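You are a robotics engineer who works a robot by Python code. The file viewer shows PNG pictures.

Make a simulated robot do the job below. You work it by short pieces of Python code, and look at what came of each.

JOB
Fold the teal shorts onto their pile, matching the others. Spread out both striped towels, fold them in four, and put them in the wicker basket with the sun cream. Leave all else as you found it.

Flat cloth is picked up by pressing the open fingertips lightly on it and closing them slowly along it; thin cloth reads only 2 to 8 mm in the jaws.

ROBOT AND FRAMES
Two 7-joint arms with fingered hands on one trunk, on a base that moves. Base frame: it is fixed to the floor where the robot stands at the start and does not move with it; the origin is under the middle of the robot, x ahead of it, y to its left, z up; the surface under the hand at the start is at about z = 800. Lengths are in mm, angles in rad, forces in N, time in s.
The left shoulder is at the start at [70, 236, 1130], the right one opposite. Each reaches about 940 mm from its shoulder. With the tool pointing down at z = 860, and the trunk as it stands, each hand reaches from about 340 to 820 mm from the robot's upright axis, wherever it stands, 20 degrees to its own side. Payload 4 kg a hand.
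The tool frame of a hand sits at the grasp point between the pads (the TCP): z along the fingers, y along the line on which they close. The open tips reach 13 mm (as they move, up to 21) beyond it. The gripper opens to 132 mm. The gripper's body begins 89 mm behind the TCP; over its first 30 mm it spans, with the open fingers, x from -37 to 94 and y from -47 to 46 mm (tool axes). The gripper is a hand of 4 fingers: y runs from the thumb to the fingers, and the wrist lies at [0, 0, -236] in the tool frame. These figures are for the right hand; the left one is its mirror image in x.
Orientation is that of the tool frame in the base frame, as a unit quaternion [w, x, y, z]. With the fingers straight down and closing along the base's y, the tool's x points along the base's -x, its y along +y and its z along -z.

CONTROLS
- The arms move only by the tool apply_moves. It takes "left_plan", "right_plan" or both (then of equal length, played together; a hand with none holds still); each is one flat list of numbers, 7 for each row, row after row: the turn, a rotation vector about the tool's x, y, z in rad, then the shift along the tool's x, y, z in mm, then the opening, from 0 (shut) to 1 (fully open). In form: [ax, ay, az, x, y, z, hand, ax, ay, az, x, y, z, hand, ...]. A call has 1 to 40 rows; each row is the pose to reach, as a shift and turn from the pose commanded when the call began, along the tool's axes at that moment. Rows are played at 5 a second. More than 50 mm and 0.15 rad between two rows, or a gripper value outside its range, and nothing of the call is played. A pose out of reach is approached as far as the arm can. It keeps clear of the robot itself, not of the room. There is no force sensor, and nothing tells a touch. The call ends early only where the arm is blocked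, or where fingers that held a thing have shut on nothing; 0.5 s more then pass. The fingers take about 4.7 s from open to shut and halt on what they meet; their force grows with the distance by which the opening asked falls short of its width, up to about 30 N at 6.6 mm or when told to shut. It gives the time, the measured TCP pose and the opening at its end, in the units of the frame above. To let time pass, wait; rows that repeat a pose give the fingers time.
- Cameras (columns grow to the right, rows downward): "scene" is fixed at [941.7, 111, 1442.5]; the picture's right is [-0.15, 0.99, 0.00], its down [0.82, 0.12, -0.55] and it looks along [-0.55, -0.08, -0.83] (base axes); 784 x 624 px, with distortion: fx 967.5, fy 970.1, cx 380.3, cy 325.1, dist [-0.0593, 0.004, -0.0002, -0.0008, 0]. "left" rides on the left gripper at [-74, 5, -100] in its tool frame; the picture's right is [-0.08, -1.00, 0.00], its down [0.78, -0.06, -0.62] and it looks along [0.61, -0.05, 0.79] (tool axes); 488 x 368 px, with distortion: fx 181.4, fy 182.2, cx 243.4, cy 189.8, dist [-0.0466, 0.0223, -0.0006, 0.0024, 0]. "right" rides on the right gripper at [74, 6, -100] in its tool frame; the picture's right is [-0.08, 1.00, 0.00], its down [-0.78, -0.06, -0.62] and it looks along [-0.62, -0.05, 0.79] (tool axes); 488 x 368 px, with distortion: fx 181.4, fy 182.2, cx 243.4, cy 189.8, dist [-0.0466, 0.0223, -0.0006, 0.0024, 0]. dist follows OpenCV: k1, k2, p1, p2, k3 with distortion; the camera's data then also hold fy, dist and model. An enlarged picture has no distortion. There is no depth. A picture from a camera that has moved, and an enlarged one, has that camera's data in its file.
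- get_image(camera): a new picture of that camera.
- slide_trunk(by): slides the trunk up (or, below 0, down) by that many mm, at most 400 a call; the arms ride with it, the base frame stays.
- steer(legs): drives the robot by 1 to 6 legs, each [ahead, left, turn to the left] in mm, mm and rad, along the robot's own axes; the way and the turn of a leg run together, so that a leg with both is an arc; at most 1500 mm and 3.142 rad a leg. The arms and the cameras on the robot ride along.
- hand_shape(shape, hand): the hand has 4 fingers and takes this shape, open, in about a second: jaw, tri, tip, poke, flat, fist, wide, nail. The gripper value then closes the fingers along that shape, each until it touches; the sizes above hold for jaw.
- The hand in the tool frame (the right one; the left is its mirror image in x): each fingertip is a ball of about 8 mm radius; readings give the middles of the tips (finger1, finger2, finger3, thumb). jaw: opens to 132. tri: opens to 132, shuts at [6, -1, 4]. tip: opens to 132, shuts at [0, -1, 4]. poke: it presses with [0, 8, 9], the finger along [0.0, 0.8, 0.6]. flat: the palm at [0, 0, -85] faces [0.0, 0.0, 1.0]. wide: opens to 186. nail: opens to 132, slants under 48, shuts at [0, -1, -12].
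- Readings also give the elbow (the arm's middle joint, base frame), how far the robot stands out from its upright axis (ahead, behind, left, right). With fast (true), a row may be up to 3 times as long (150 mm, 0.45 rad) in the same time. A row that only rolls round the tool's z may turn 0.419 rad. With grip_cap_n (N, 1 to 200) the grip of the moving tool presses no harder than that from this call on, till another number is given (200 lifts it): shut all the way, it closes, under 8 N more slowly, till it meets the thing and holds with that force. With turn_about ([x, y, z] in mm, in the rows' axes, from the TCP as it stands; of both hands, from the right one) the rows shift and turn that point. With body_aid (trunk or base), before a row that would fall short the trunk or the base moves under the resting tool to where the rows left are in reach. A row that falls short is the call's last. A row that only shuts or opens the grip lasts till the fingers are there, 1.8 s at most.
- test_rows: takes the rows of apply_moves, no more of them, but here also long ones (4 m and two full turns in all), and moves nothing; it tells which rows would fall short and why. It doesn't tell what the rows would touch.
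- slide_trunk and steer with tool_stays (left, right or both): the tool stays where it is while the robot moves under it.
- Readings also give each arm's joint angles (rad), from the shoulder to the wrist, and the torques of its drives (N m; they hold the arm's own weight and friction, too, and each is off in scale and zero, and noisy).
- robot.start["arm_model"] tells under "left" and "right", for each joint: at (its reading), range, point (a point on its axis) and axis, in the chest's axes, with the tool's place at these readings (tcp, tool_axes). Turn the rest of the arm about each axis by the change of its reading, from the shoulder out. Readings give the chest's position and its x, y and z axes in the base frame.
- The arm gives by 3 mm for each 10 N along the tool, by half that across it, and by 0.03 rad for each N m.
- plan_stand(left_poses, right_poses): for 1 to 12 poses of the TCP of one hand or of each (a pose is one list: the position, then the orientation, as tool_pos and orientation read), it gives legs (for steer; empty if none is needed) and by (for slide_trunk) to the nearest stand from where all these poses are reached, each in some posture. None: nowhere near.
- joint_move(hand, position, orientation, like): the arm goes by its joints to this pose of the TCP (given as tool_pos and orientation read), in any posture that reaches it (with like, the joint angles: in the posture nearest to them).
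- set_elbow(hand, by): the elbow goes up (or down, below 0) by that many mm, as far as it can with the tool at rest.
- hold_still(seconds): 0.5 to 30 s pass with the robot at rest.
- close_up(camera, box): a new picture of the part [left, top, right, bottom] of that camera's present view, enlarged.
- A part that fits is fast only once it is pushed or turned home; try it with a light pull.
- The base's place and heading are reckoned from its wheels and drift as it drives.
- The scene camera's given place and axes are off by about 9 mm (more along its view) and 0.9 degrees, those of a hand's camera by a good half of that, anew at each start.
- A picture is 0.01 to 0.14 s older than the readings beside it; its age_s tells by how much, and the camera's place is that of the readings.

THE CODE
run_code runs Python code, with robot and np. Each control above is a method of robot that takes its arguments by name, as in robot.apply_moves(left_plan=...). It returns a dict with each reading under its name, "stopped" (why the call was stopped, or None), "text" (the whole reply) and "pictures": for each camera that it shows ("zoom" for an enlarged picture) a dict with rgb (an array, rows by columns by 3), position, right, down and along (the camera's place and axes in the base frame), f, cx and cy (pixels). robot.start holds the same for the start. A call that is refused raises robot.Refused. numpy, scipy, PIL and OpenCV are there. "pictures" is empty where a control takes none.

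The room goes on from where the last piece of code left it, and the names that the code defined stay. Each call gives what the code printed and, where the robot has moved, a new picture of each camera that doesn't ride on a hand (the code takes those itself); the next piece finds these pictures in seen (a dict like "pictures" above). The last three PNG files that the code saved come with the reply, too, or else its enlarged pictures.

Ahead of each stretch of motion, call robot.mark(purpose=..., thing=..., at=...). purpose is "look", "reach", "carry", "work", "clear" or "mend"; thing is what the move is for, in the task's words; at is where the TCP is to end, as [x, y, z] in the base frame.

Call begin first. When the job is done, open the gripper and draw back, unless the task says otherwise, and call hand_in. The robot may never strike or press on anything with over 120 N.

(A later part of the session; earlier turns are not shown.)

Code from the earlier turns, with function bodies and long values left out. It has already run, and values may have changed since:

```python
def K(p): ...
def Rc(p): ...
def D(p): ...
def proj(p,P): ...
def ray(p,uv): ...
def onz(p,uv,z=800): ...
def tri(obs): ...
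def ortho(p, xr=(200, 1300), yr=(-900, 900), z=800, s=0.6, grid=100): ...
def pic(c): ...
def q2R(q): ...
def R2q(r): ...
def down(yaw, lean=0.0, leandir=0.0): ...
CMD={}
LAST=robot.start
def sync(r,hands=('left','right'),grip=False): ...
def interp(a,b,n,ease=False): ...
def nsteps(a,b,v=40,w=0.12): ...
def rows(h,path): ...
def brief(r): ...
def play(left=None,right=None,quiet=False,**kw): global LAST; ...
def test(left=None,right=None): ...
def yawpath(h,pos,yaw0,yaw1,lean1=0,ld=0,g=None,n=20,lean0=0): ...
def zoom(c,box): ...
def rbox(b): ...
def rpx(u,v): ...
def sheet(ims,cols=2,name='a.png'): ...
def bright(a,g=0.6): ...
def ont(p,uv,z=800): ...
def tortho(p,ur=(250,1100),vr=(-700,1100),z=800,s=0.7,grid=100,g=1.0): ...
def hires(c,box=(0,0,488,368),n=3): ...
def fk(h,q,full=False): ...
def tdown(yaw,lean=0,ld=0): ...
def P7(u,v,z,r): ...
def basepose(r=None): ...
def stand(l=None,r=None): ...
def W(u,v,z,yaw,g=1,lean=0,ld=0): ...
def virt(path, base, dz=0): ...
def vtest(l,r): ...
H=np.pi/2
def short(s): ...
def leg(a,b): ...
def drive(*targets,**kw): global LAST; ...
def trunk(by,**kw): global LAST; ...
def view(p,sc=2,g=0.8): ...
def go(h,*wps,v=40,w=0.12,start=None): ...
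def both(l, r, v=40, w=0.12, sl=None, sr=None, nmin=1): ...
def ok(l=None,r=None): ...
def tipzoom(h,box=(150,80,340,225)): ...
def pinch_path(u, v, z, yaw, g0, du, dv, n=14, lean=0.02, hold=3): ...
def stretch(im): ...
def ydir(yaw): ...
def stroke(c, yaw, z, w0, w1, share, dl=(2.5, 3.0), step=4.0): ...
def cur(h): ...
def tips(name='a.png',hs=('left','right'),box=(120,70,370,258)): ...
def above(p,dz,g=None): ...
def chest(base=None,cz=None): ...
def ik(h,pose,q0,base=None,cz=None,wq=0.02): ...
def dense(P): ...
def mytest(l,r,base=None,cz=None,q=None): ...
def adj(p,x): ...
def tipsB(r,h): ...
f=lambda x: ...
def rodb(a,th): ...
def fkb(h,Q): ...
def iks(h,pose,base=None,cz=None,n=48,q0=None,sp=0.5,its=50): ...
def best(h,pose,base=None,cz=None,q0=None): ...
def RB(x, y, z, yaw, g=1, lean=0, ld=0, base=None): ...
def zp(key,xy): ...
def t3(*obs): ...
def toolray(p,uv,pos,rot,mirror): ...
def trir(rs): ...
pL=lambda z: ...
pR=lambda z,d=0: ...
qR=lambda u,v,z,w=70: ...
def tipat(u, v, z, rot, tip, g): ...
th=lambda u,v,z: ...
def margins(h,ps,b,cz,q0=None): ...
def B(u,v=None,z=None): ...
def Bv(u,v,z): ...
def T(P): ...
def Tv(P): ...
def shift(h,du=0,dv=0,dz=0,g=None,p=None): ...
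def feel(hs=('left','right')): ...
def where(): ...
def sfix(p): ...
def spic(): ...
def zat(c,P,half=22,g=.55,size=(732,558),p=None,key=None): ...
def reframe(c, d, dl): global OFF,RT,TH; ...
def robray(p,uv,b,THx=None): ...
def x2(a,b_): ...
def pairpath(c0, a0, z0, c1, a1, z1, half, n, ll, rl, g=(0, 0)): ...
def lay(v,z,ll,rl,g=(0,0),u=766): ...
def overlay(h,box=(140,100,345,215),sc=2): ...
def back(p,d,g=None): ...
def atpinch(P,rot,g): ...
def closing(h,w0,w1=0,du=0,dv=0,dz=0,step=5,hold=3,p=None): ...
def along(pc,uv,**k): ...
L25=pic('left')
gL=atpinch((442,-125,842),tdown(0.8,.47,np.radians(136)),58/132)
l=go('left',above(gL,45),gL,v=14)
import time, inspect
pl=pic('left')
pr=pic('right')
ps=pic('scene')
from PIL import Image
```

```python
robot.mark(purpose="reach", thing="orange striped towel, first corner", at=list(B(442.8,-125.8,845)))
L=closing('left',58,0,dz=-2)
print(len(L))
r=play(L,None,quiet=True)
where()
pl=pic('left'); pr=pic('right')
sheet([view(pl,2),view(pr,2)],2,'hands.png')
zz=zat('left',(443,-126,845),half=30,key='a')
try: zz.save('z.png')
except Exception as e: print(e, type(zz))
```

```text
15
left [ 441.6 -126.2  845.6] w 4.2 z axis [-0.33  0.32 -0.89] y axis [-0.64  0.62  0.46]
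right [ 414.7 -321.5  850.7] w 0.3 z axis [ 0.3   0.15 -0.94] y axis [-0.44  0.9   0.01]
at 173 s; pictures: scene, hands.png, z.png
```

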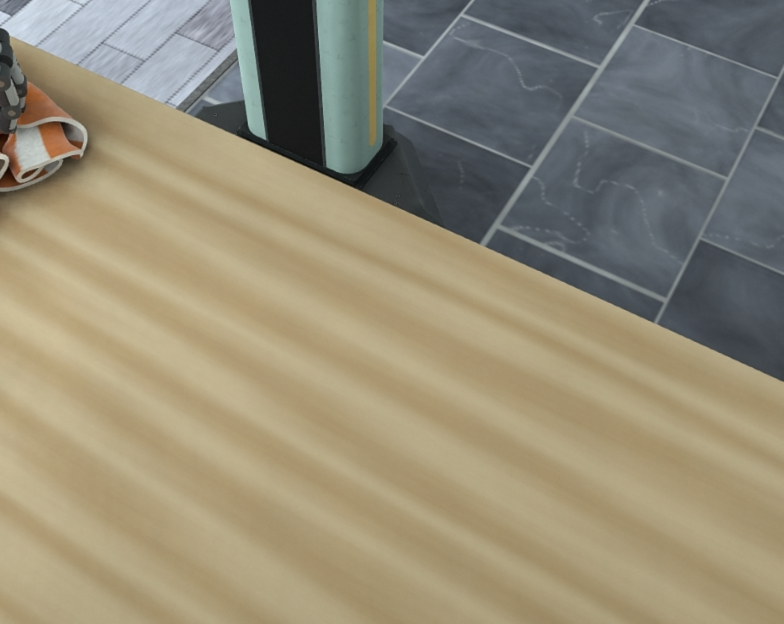

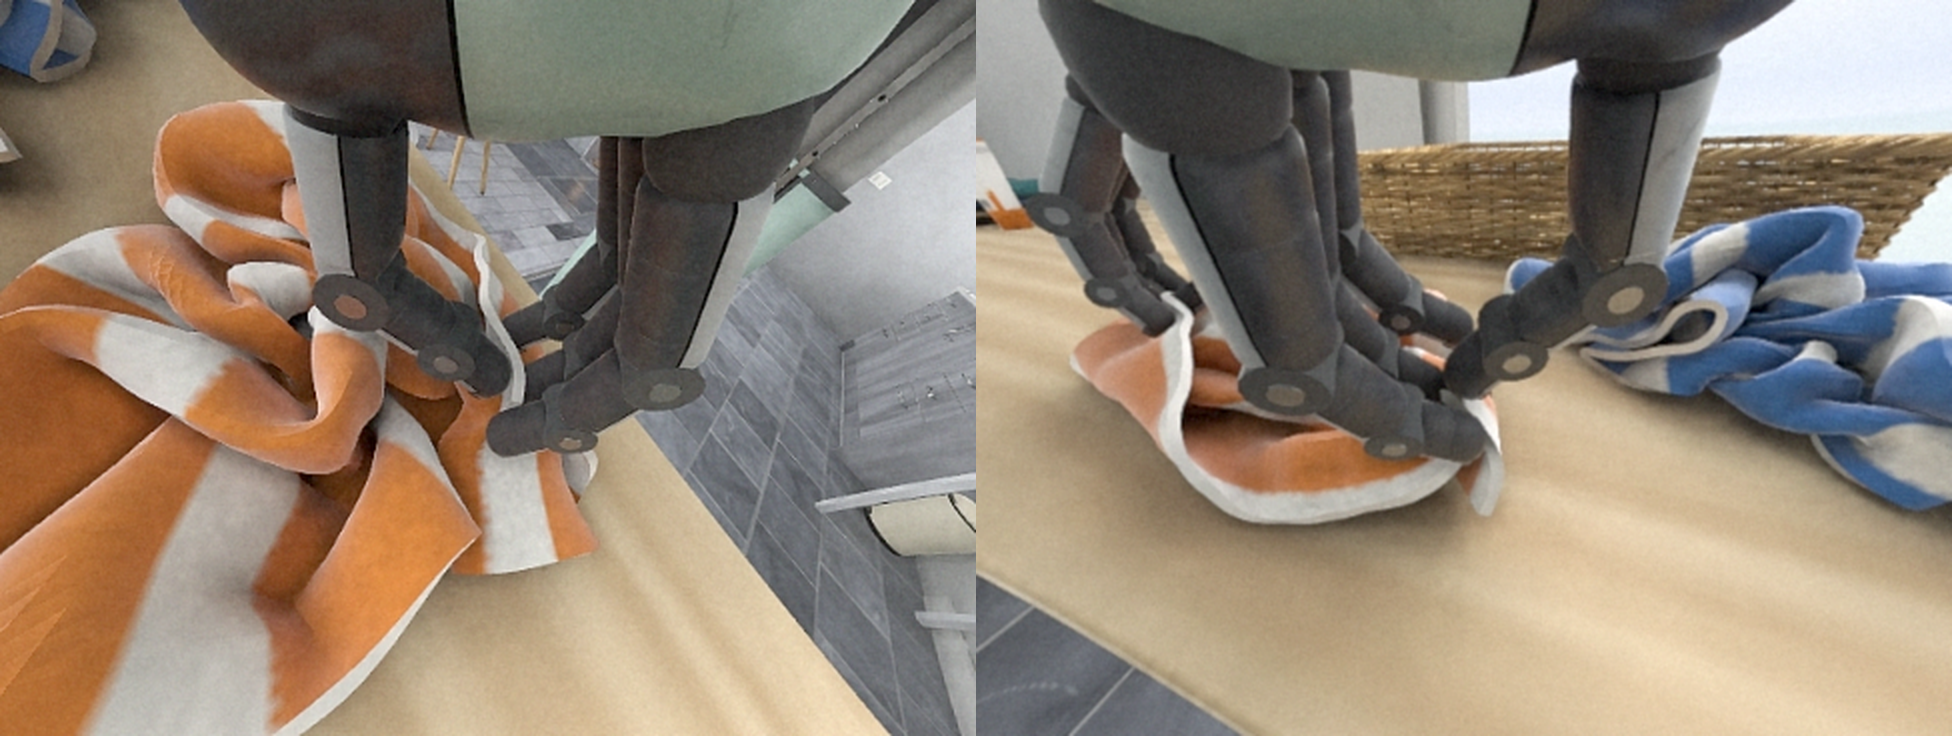

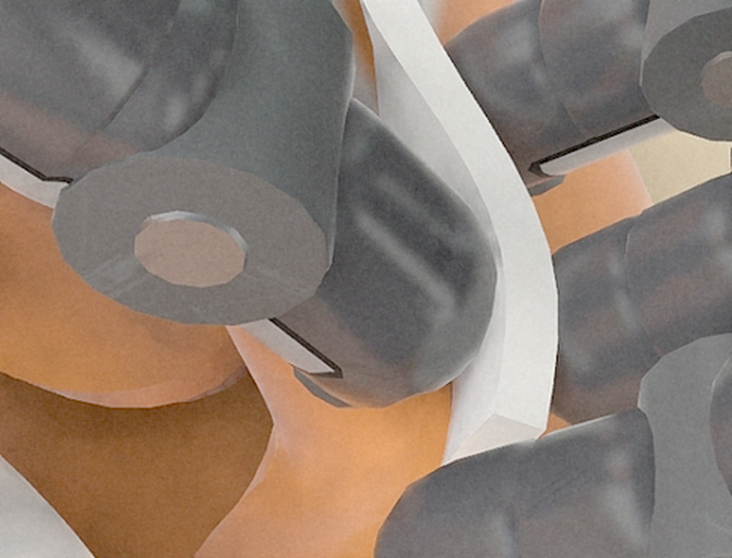

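```python
print(basepose(), LAST.keys())
print({k:LAST[k] for k in LAST if 'chest' in k or 'trunk' in k})
l1=W(460,-40,1080,1.35,0,0.25,0.3); r1=W(460,-330,1080,0.1,0,0.25,0.0)
L,R=both([above(CMD['left'],50),l1],[above(CMD['right'],50),r1],v=30)
print(len(L)); print(np.round(mytest(L,R)[0],1))
for z in (1200,1300,1400,1500):
  for U in (450,550):
    for lean in (0.25,0.6,0.9):
        l2=W(U,-40,z,H,0,lean,0); r2=W(U,-390,z,0,0,lean,0)
        try:
            print(z,U,lean, margins('left',[l2],None,1455), margins('right',[r2],None,1455))
        except Exception as e:
            print(e); break
```

```text
[-2.79356421e+01 -2.14552497e+02  1.10000000e-02] dict_keys(['stopped', 'text', 'time', 'left_tool_pos', 'left_orientation', 'left_width', 'left_shape', 'left_fingertips', 'left_joint angles', 'left_joint torques', 'left_elbow', 'right_tool_pos', 'right_orientation', 'right_width', 'right_shape', 'right_fingertips', 'right_joint angles', 'right_joint torques', 'right_elbow', "left joints allow a turn about the tool's z of", 'trunk travel left (down, up)', 'robot x, y, heading', 'stands out', 'chest position', 'chest axes', 'pictures'])
{'trunk travel left (down, up)': [-758.0, 182.0], 'chest position': [-99.6, -197.9, 1278.5], 'chest axes': [[0.9431, -0.3325, -0.0039], [0.3325, 0.9431, 0.0009], [0.0033, -0.0022, 1.0]]}
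10
Traceback (most recent call last):
  File "code83", line 5, in <module>
    print(len(L)); print(np.round(mytest(L,R)[0],1))
                                  ~~~~~~^^^^^
  File "code31", line 33, in mytest
    q['left'],e1,P1=ik('left',a,q['left'],base,cz);q['right'],e2,P2=ik('right',b,q['right'],base,cz)
                    ~~^^^^^^^^^^^^^^^^^^^^^^^^^^^^
  File "code31", line 9, in ik
    c,Rb=chest(base,cz); p=Rb.inv().apply(pose[0]-c); Rt=(Rb.inv()*pose[1]).as_matrix()
         ~~~~~^^^^^^^^^
  File "code31", line 7, in chest
    Rb=R.from_rotvec([0,0,base[2]+TH]); return B(base[0],base[1],cz)+Rb.apply([8,0,0]),Rb
       ^^^^^^^^^^^^^
AttributeError: 'list' object has no attribute 'from_rotvec'
at 173 s; pictures: none, as the robot has not moved
```

```python
from scipy.spatial.transform import Rotation as R
import types, builtins
used=set()
def names(co):
    s=set()
    import dis
    for i in dis.get_instructions(co):
        if i.opname=='LOAD_GLOBAL': s.add(i.argval)
    for c in co.co_consts:
        if isinstance(c,types.CodeType): s|=names(c)
    return s
G=dict(globals())
for k,v in G.items():
    if isinstance(v,types.FunctionType) and v.__code__.co_filename.startswith('code'):
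        used|=names(v.__code__)
print(sorted(n for n in used if n in G and not isinstance(G[n],(types.FunctionType,types.ModuleType))))
print(sorted(k for k,v in G.items() if isinstance(v,types.FunctionType) and v.__code__.co_filename.startswith('code')))
lp,rp=both([above(CMD['left'],50),l1],[above(CMD['right'],50),r1],v=30)
print(len(lp)); print(np.round(mytest(lp,rp)[0],1))
for z in (1200,1300,1400,1500):
  for U_ in (450,550):
    for lean in (0.25,0.6,0.9):
        l2=W(U_,-40,z,H,0,lean,0); r2=W(U_,-390,z,0,0,lean,0)
        print(z,U_,lean, margins('left',[l2],basepose(),1455), margins('right',[r2],basepose(),1455))
```

```text
['AM', 'CMD', 'H', 'LAST', 'OFF', 'R', 'RD', 'RT', 'Slerp', 'TH', 'TH0', 'TT', 'XS', 'YL', 'YR', 'ZZ', 'half', 'rng', 'robot', 'rotT']
['B', 'Bv', 'D', 'K', 'P7', 'R2q', 'RB', 'Rc', 'T', 'Tv', 'W', 'above', 'adj', 'along', 'atpinch', 'back', 'basepose', 'best', 'both', 'brief', 'bright', 'chest', 'closing', 'cur', 'dense', 'down', 'drive', 'f', 'feel', 'fk', 'fkb', 'go', 'hires', 'ik', 'iks', 'interp', 'lay', 'leg', 'margins', 'mytest', 'names', 'nsteps', 'ok', 'ont', 'onz', 'ortho', 'overlay', 'pL', 'pR', 'pairpath', 'pic', 'pinch_path', 'play', 'proj', 'q2R', 'qR', 'ray', 'rbox', 'reframe', 'robray', 'rodb', 'rows', 'rpx', 'sfix', 'sheet', 'shift', 'short', 'spic', 'stand', 'stretch', 'stroke', 'sync', 't3', 'tdown', 'test', 'th', 'tipat', 'tips', 'tipsB', 'tipzoom', 'toolray', 'tortho', 'tri', 'trir', 'trunk', 'view', 'virt', 'vtest', 'where', 'x2', 'yawpath', 'ydir', 'zat', 'zoom', 'zp']
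10
[  0.   0. 191. 388.]
1200 450 0.25 [0.28] [0.26]
1200 450 0.6 [0.04] [0.03]
1200 450 0.9 [-1] [-1]
1200 550 0.25 [0.39] [0.35]
1200 550 0.6 [0.38] [0.36]
1200 550 0.9 [0.25] [0.23]
1300 450 0.25 [0.3] [0.28]
1300 450 0.6 [0.03] [0.01]
1300 450 0.9 [-1] [-1]
1300 550 0.25 [0.36] [0.34]
1300 550 0.6 [0.37] [0.35]
1300 550 0.9 [0.19] [0.17]
1400 450 0.25 [0.29] [0.27]
1400 450 0.6 [0.14] [0.12]
1400 450 0.9 [-1] [-1]
1400 550 0.25 [0.31] [0.3]
1400 550 0.6 [0.38] [0.37]
1400 550 0.9 [0.23] [0.21]
1500 450 0.25 [0.15] [0.12]
1500 450 0.6 [0.13] [0.12]
1500 450 0.9 [0.09] [0.07]
1500 550 0.25 [0.23] [0.19]
1500 550 0.6 [0.26] [0.25]
1500 550 0.9 [0.28] [0.25]
at 173 s; pictures: none, as the robot has not moved
```

```python
robot.mark(purpose="work", thing="orange striped towel: lift by two corners to spread it", at=list(B(460,-40,1080)))
res=play(lp,rp,quiet=True)
where()
pl=pic('left'); pr=pic('right')
sheet([view(pl,2),view(pr,2)],2,'hands.png')
```

```text
left [ 458.5  -40.3 1080.8] w 1.0 z axis [ 0.24  0.08 -0.97] y axis [-0.95  0.23 -0.21]
right [ 458.6 -330.5 1081.1] w 0.0 z axis [ 0.25 -0.   -0.97] y axis [-0.1   0.99 -0.03]
at 176 s; pictures: scene, hands.png
```

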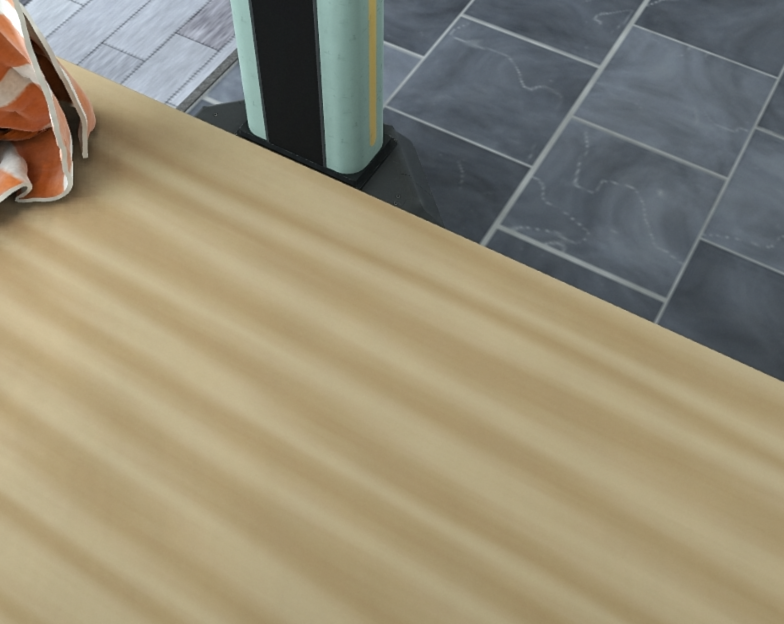

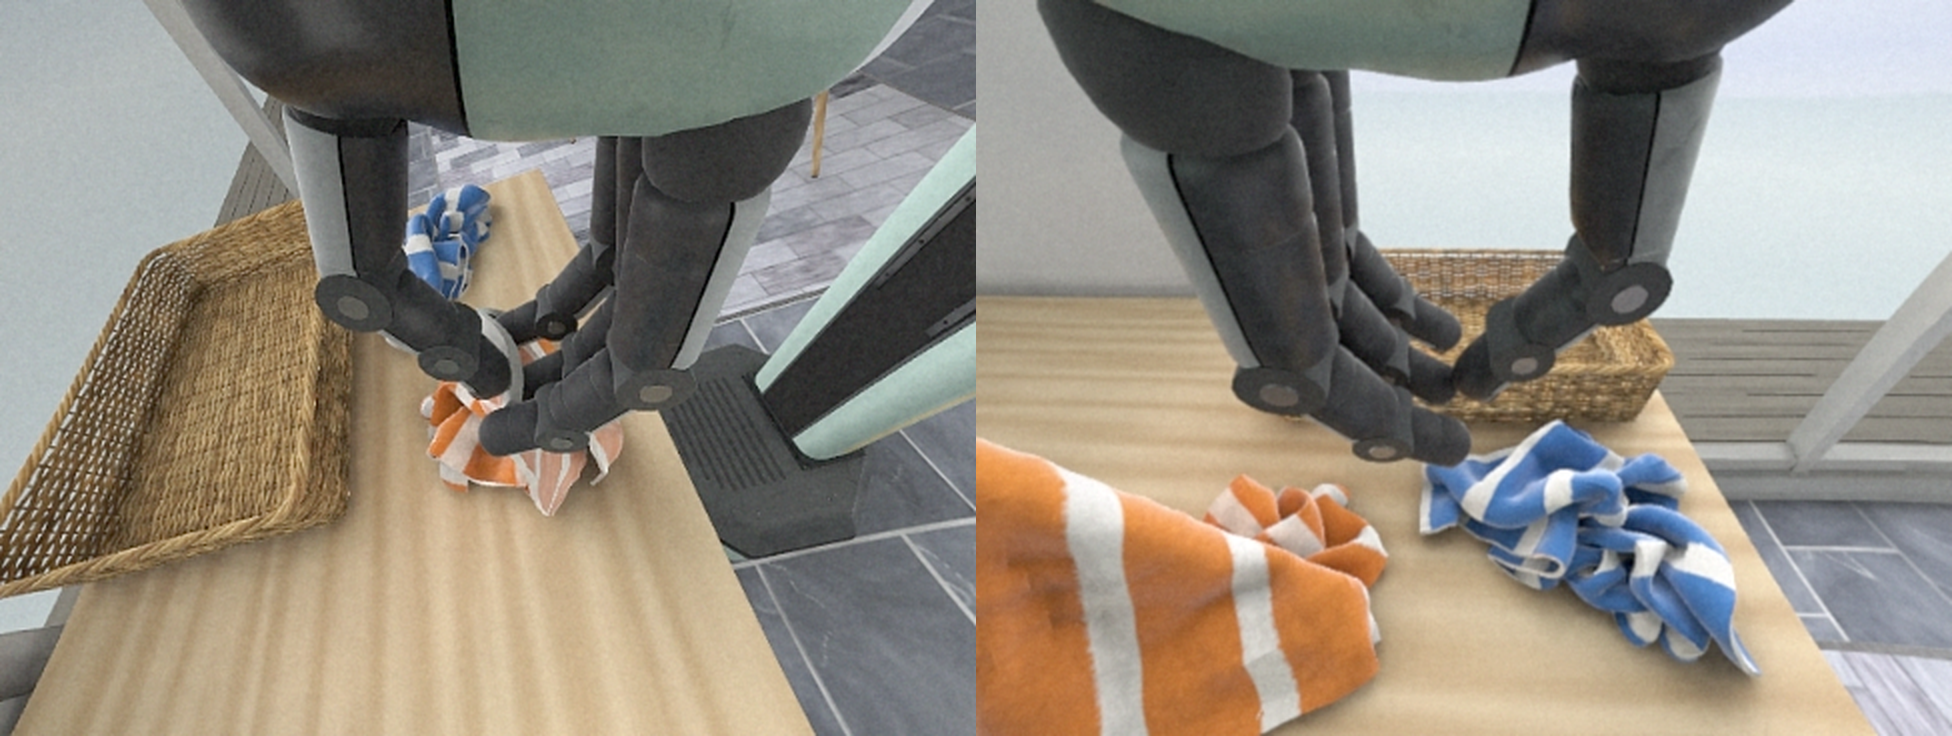

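```python
a=zat('left',(458,-40,1080),half=30,key='a')
b=zat('left',(450,-150,820),half=170,key='b',g=0.8)
c=zat('right',(450,-150,850),half=170,key='c',g=0.8)
d=zoom('scene',[0,0,260,208])
print(type(d))
sheet([a,b,c,d if not isinstance(d,dict) else Image.fromarray(d['rgb'])],2,'z.png')
Image.fromarray(pr['rgb'][::-1,::-1]).resize((1464,1104),Image.LANCZOS).save('r.png')
```

```text
<class 'dict'>
at 178 s; pictures: z.png, r.png
```

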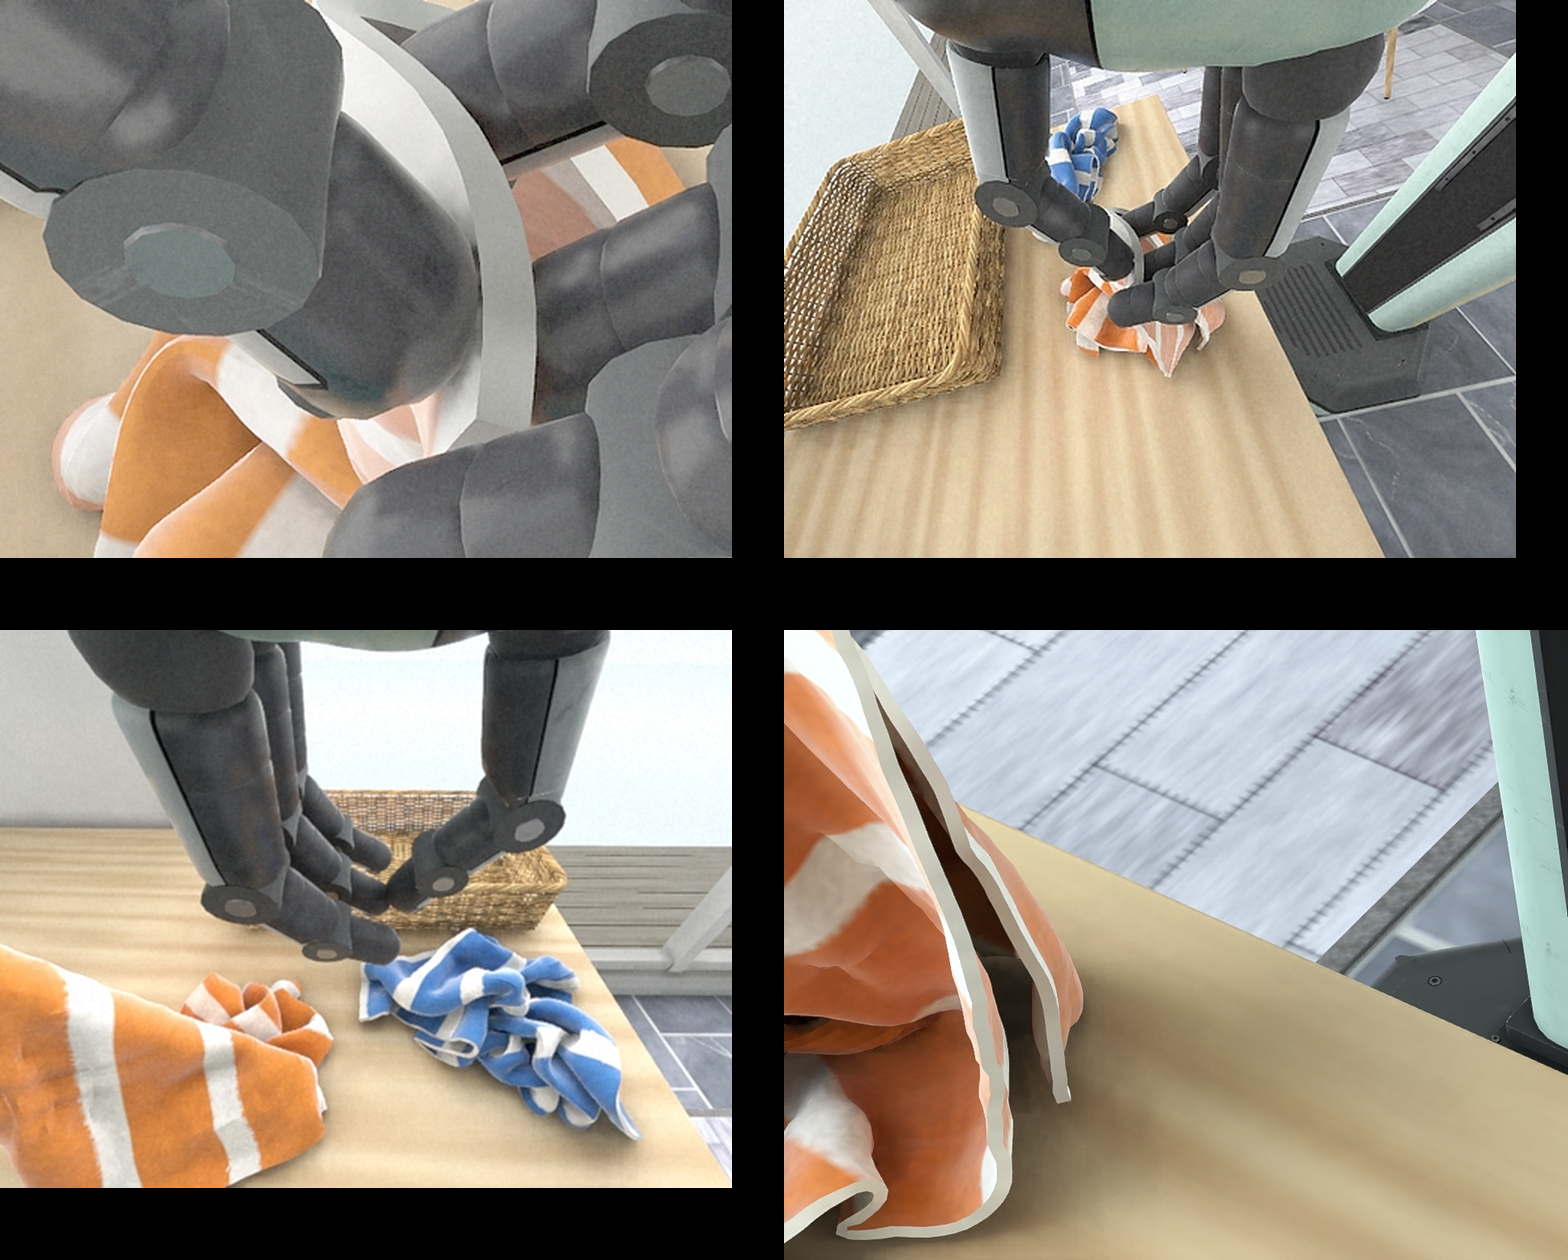

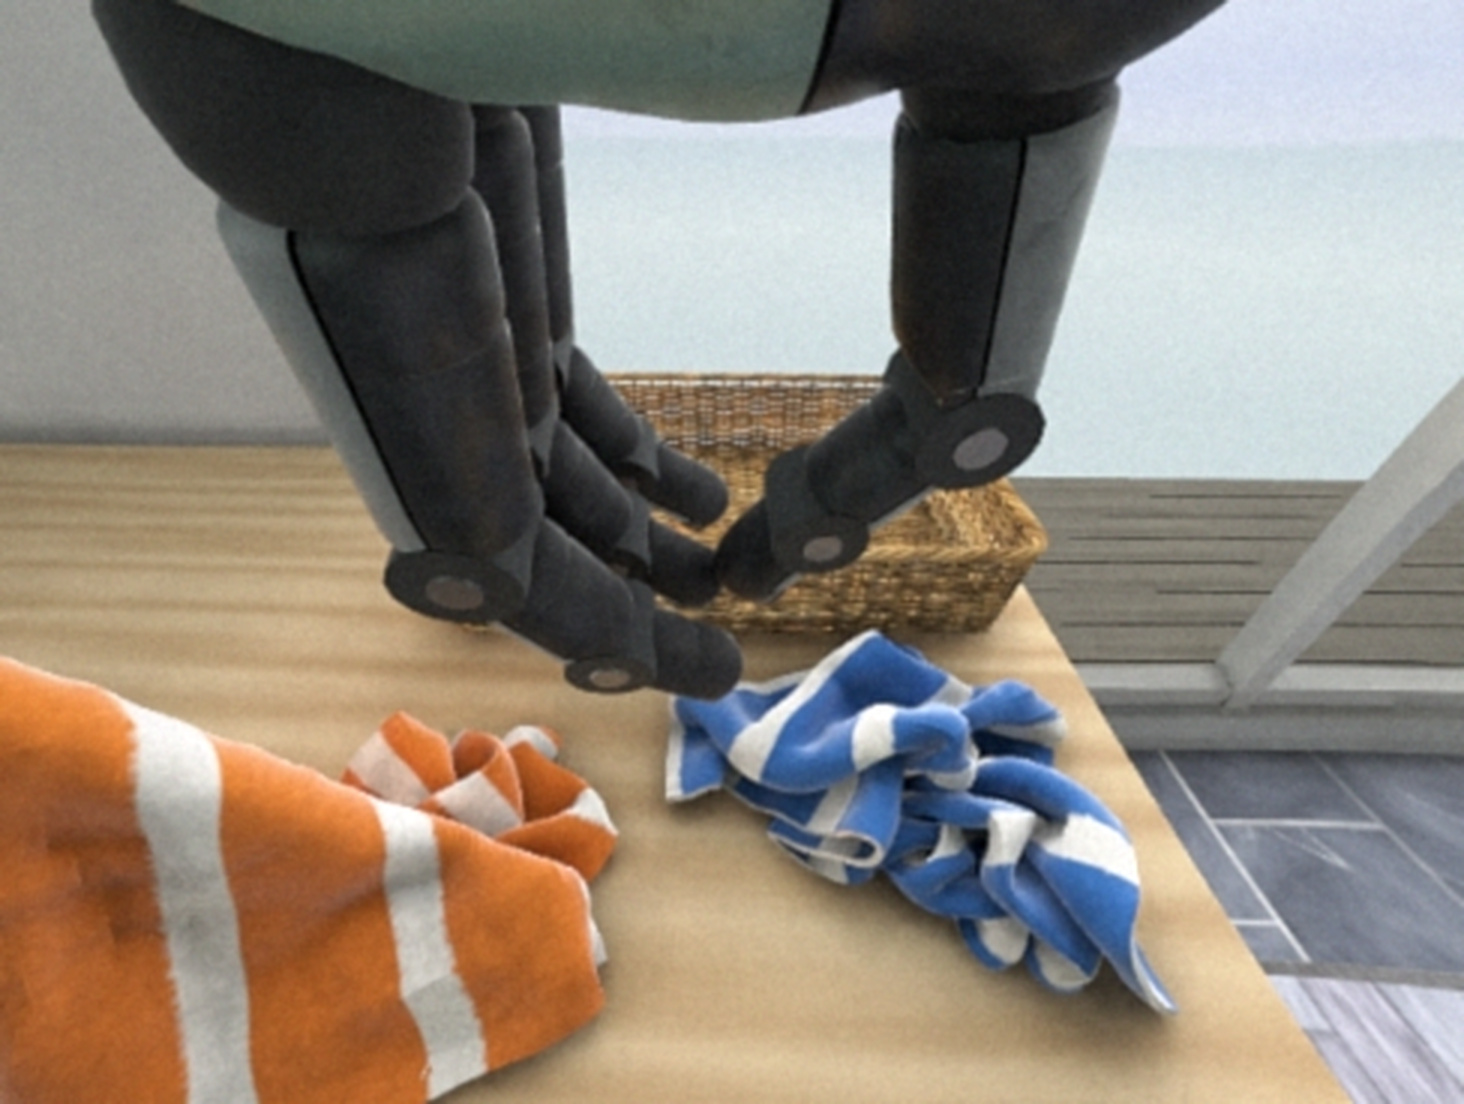

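```python
ps=spic()
print(T(ps['position']))
for P in [(450,380,1040),(500,380,1040),(560,380,1040),(560,300,1040),(560,250,1040),(620,300,1040),(560,380,1200),(560,380,1400),(560,380,800)]:
    print(P, np.round(proj(ps,B(*P))))
print(CMD['left'][0],LAST['left_joint angles'],LAST['right_joint angles'])
print([ (j['range']) for j in robot.start['arm_model']['right']['joints']] if 'joints' in robot.start['arm_model']['right'] else robot.start['arm_model']['right'].keys())
bs=(-28,290,0.0)
for yaw in (-H,-1.0,-0.5,0,0.5,1.0,H,2.0,2.5):
    print(round(yaw,2), [margins('right',[W(500,110,z,yaw,0,lean,0)],bs,1455)[0] for z,lean in ((1400,0.4),(1100,0.3),(850,0.3),(850,0.8))])
```

```text
[ 830.459642    473.36219143 1454.9266564 ]
(450, 380, 1040) [[569. 193.]]
(500, 380, 1040) [[532. 252.]]
(560, 380, 1040) [[482. 330.]]
(560, 300, 1040) [[351. 268.]]
(560, 250, 1040) [[274. 231.]]
(620, 300, 1040) [[290. 348.]]
(560, 380, 1200) [[521.  96.]]
(560, 380, 1400) [[ 627. -574.]]
(560, 380, 800) [[451. 516.]]
[ 420.28958176 -200.21500558 1080.        ] [2.26, 0.571, -2.056, 2.147, -1.255, 0.188, -0.311] [2.213, 0.522, -1.974, 2.147, -1.225, 0.169, 1.497]
dict_keys(['at', 'range', 'point', 'axis', 'slides', 'tcp', 'tool_axes'])
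-1.57 [0.32, 0.4, 0.69, 0.89]
-1.0 [0.32, 0.42, 0.72, 0.89]
-0.5 [0.31, 0.41, 0.71, 0.79]
0 [0.32, 0.41, 0.69, 0.88]
0.5 [0.31, 0.41, 0.71, 0.8]
1.0 [0.31, 0.41, 0.69, 0.89]
1.57 [0.32, 0.41, 0.72, 0.3]
2.0 [0.3, 0.42, 0.65, 0.66]
2.5 [0.32, 0.4, 0.67, 0.89]
at 178 s; pictures: none, as the robot has not moved
```

```python
robot.mark(purpose="carry", thing="orange striped towel to the free part of the table", at=list(B(460,440,1255)))
trunk(172)
where()
print(np.round(LAST['left_width'],1))
pl=pic('left'); pr=pic('right')
sheet([view(pl,2),view(pr,2)],2,'hands.png')
```

```text
chest [-98.7, -196.5, 1450.0] None
left [ 458.8  -40.7 1251.9] w 1.0 z axis [ 0.23  0.08 -0.97] y axis [-0.95  0.23 -0.21]
right [ 459.7 -331.1 1251.9] w 0.0 z axis [ 0.25 -0.   -0.97] y axis [-0.1   0.99 -0.03]
1.0
at 181 s; pictures: scene, hands.png
```

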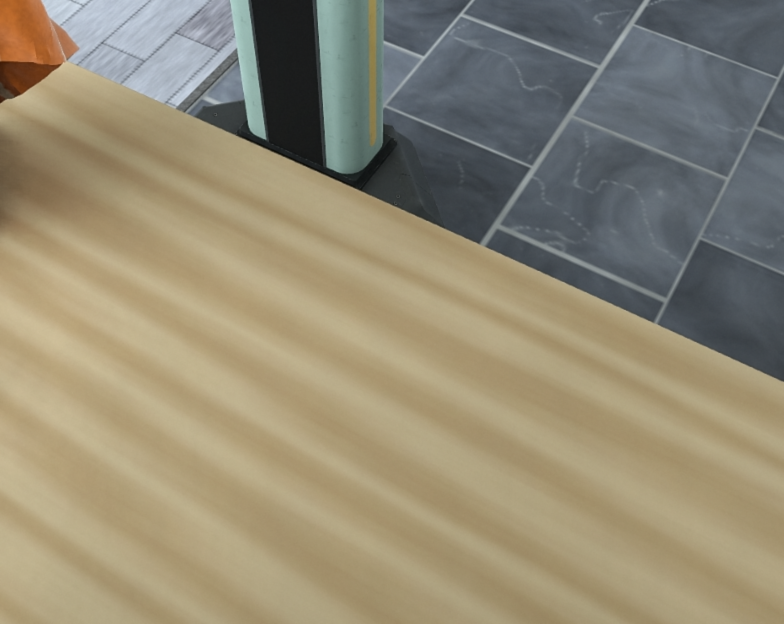

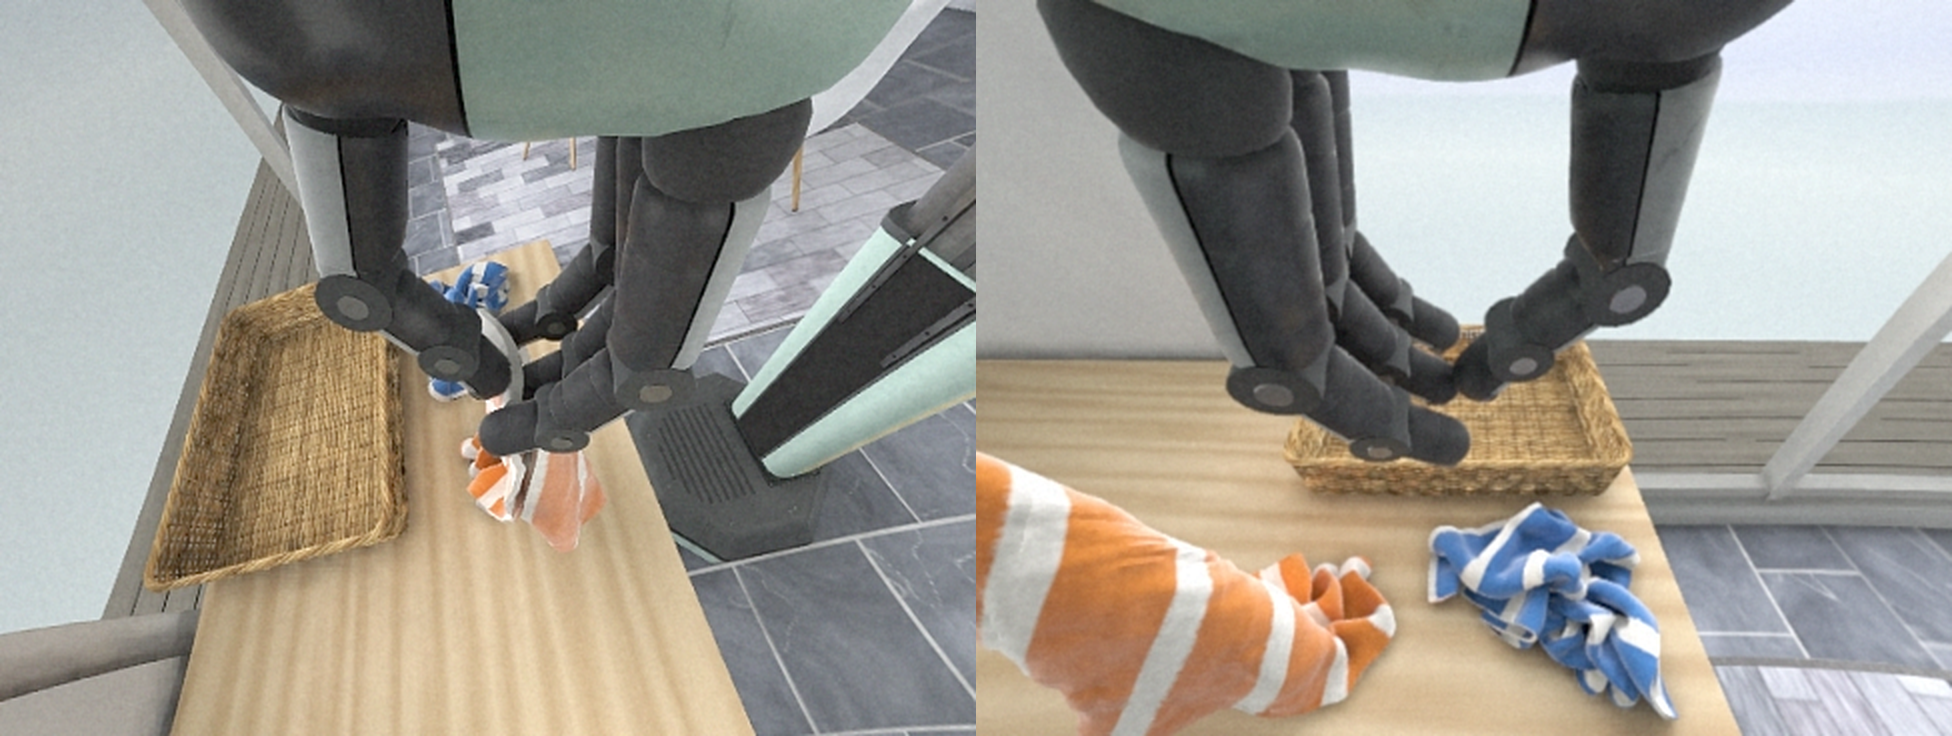

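```python
drive((-28,270,0.0))
print(basepose()); where()
l2=W(540,370,1420,H,0,0.35,0)
r2=W(440,90,1130,0.9,0.7,0.75,0.9)
lp,rp=both([l2],[r2],v=35,w=0.12)
print(len(lp), np.round(mytest(lp,rp)[0],1)); print(ok(lp,rp))
pl=pic('left'); pr=pic('right')
sheet([view(pl,2),view(pr,2)],2,'hands.png')
```

```text
base [-3.7325e+01  2.7068e+02  2.1000e-02] stopped None
[-3.73249873e+01  2.70680190e+02  2.10000000e-02]
left [ 453.1  447.9 1252.6] w 1.0 z axis [ 0.24  0.07 -0.97] y axis [-0.95  0.22 -0.22]
right [ 455.   157.9 1253.2] w 0.0 z axis [ 0.25 -0.   -0.97] y axis [-0.1   0.99 -0.03]
8 [  0.   0. 289. 430.]
True
at 187 s; pictures: scene, hands.png
```

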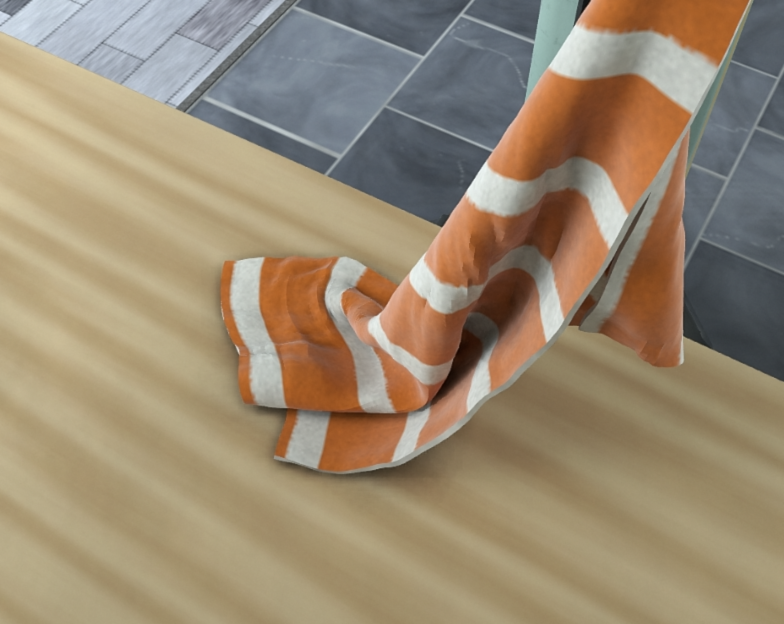

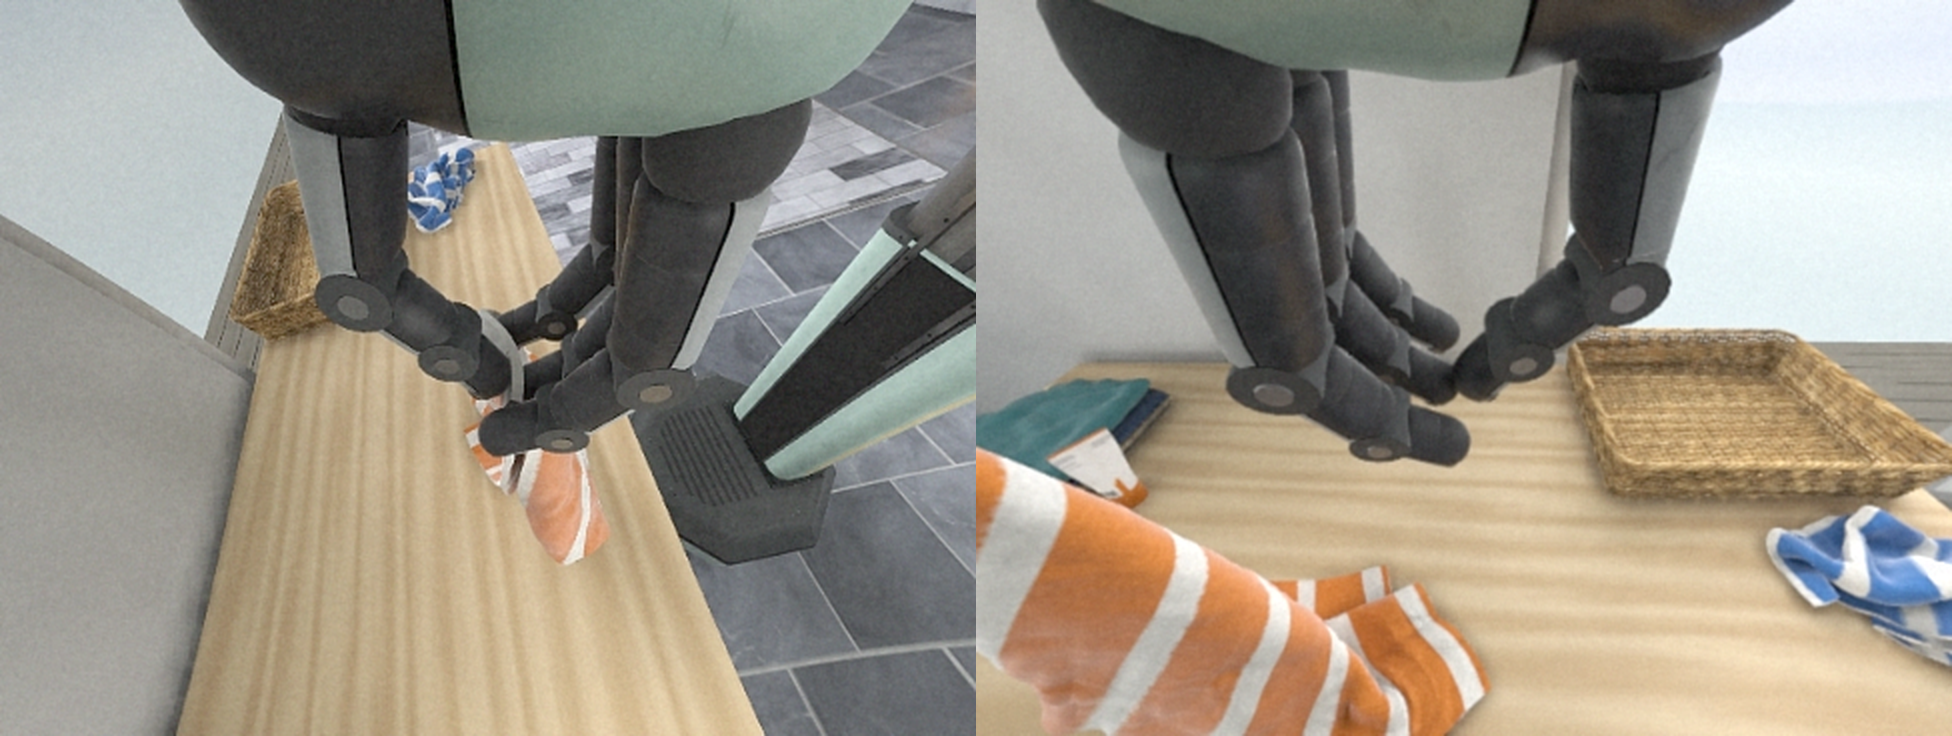

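```python
ps=spic()
zs=zoom('scene',[520,110,760,400])
b=zat('left',(420,470,900),half=60,key='b',g=0.9)
sheet([Image.fromarray(zs['rgb']),b],2,'z.png')
print(zs['rgb'].shape)
for z in (850,870,890,910,930):
    print(z, np.round(ont(ps,(683,362),z)), np.round(ont(pl,rpx(570,562),z)), np.round(ont(pl,rpx(608,530),z)))
print(np.round(ont(ps,(275,458),802)), np.round(ont(ps,(224,262),802)), np.round(ont(ps,(243,403),802)))
print(np.round(ont(pr,rpx(1388-976,568),802)), np.round(ont(pr,rpx(1420-976,584),802)))
```

```text
(630, 784, 3)
850 [[386. 479. 850.]] [[449. 494. 850.]] [[394. 469. 850.]]
870 [[400. 479. 870.]] [[448. 495. 870.]] [[396. 470. 870.]]
890 [[415. 479. 890.]] [[448. 496. 890.]] [[398. 472. 890.]]
910 [[430. 479. 910.]] [[448. 497. 910.]] [[400. 474. 910.]]
930 [[445. 479. 930.]] [[447. 497. 930.]] [[401. 476. 930.]]
[[587. 245. 802.]] [[455. 104. 802.]] [[560. 197. 802.]]
[[569. 261. 802.]] [[550. 215. 802.]]
at 190 s; pictures: z.png
```

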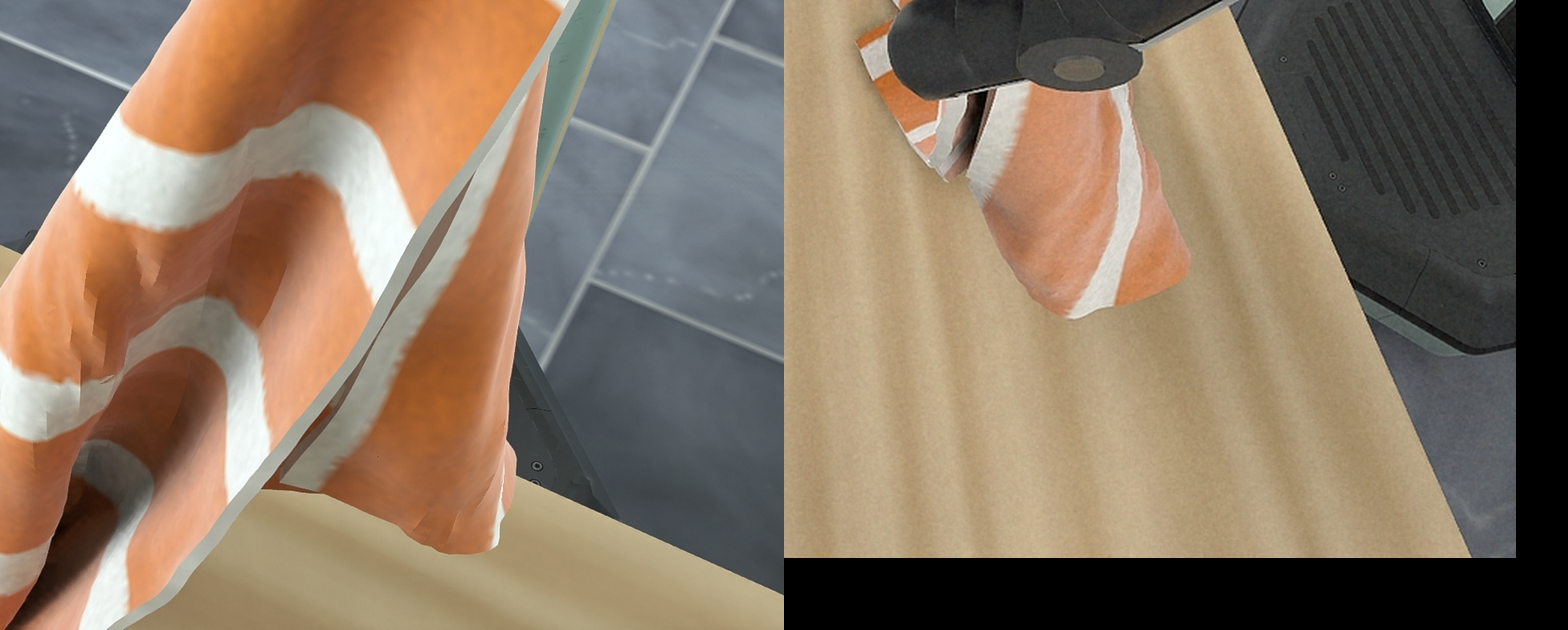

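```python
la=W(540,390,1500,1.1,0,0.35,0)
lb=W(560,370,1555,-0.75,0,0.45,-0.3)
# right: horizontal-ish, pointing at the towel, camera above
def aim(P,az,pitch,g,roll=0.0):
    # tool z toward azimuth az, pitch below horizontal; right hand: +x (camera) up
    z=np.array([np.cos(az)*np.cos(pitch),np.sin(az)*np.cos(pitch),-np.sin(pitch)])
    x=np.array([np.cos(az)*np.sin(pitch),np.sin(az)*np.sin(pitch),np.cos(pitch)])
    y=np.cross(z,x)
    M=np.column_stack([Bv(x),Bv(y),Bv(z)])
    return (B(*P),R.from_matrix(M)*R.from_rotvec([0,0,roll]),g)
print(type(CMD['right'][1]), len(CMD['right']))
for az in (0.6,0.9,1.2,1.5):
    for pitch in (0,0.25,0.5):
        P=np.array([560,370,950])-60*np.array([np.cos(az),np.sin(az),0])
        print(az,pitch,margins('right',[aim(P,az,pitch,0.6)],basepose(),1450), margins('right',[aim(P,az,pitch,0.6,np.pi)],basepose(),1450))
print(margins('left',[la,lb],basepose(),1450))
am=robot.start['arm_model']['right']; print(am['range'])
```

```text
<class 'scipy.spatial.transform._rotation.Rotation'> 3
Traceback (most recent call last):
  File "code91", line 15, in <module>
    print(az,pitch,margins('right',[aim(P,az,pitch,0.6)],basepose(),1450), margins('right',[aim(P,az,pitch,0.6,np.pi)],basepose(),1450))
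                                    ~~~^^^^^^^^^^^^^^^^
  File "code91", line 9, in aim
    M=np.column_stack([Bv(x),Bv(y),Bv(z)])
                       ~~^^^
TypeError: Bv() missing 2 required positional arguments: 'v' and 'z'
at 190 s; pictures: none, as the robot has not moved
```

```python
def aim(P,az,pitch,g,roll=0.0):
    z=np.array([np.cos(az)*np.cos(pitch),np.sin(az)*np.cos(pitch),-np.sin(pitch)])
    x=np.array([np.cos(az)*np.sin(pitch),np.sin(az)*np.sin(pitch),np.cos(pitch)])
    y=np.cross(z,x)
    M=np.column_stack([Bv(*x),Bv(*y),Bv(*z)])
    return (B(*P),R.from_matrix(M)*R.from_rotvec([0,0,roll]),g)
for az in (0.6,0.9,1.2,1.5):
    for pitch in (0,0.25,0.5):
        P=np.array([560,370,950])-60*np.array([np.cos(az),np.sin(az),0])
        print(az,pitch,margins('right',[aim(P,az,pitch,0.6)],basepose(),1450), margins('right',[aim(P,az,pitch,0.6,np.pi)],basepose(),1450))
print(margins('left',[la,lb],basepose(),1450))
am=robot.start['arm_model']['right']; print(am['range'])
r2=aim((500,220,1010),1.15,0.45,0.55)
lp,rp=both([la,lb],[W(440,150,1190,-0.5,0.3,0.5,0.6),r2],v=35,w=0.13)
print(len(lp),np.round(mytest(lp,rp)[0],1)); print(ok(lp,rp))
```

```text
0.6 0 [0.71] [0.71]
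0.6 0.25 [0.83] [0.76]
0.6 0.5 [0.86] [0.86]
0.9 0 [0.84] [0.81]
0.9 0.25 [0.96] [0.86]
0.9 0.5 [0.92] [0.92]
1.2 0 [0.82] [0.81]
1.2 0.25 [0.95] [0.95]
1.2 0.5 [0.99] [0.99]
1.5 0 [0.3] [0.29]
1.5 0.25 [0.79] [0.79]
1.5 0.5 [0.85] [0.84]
[0.28, 0.28]
[[-1.15192, 2.96706], [-0.40143, 2.56563], [-2.56563, 2.56563], [0.03491, 2.51327], [-1.46608, 1.46608], [-2.00713, 2.00713], [-3.00197, 3.00197]]
23 [  0.   0. 276. 419.]
True
at 190 s; pictures: scene
```

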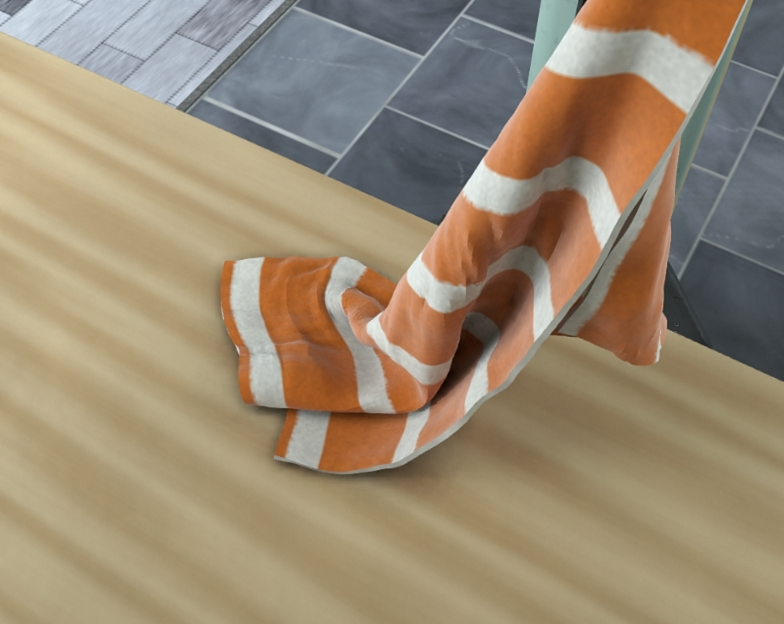

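```python
robot.mark(purpose="mend", thing="orange striped towel: hang it up and reach for the next corner after the right pinch slipped", at=list(B(500,220,1010)))
res=play(lp,rp,quiet=True)
where()
time.sleep(2.0)
pl=pic('left'); pr=pic('right')
sheet([view(pl,2),view(pr,2)],2,'hands.png')
```

```text
left [ 560.7  367.6 1554.5] w 0.0 z axis [ 0.42 -0.13 -0.9 ] y axis [0.64 0.74 0.19]
right [ 500.8  218.4 1009.6] w 72.6 z axis [ 0.37  0.82 -0.43] y axis [ 0.91 -0.41 -0.  ]
at 198 s; pictures: scene, hands.png
```

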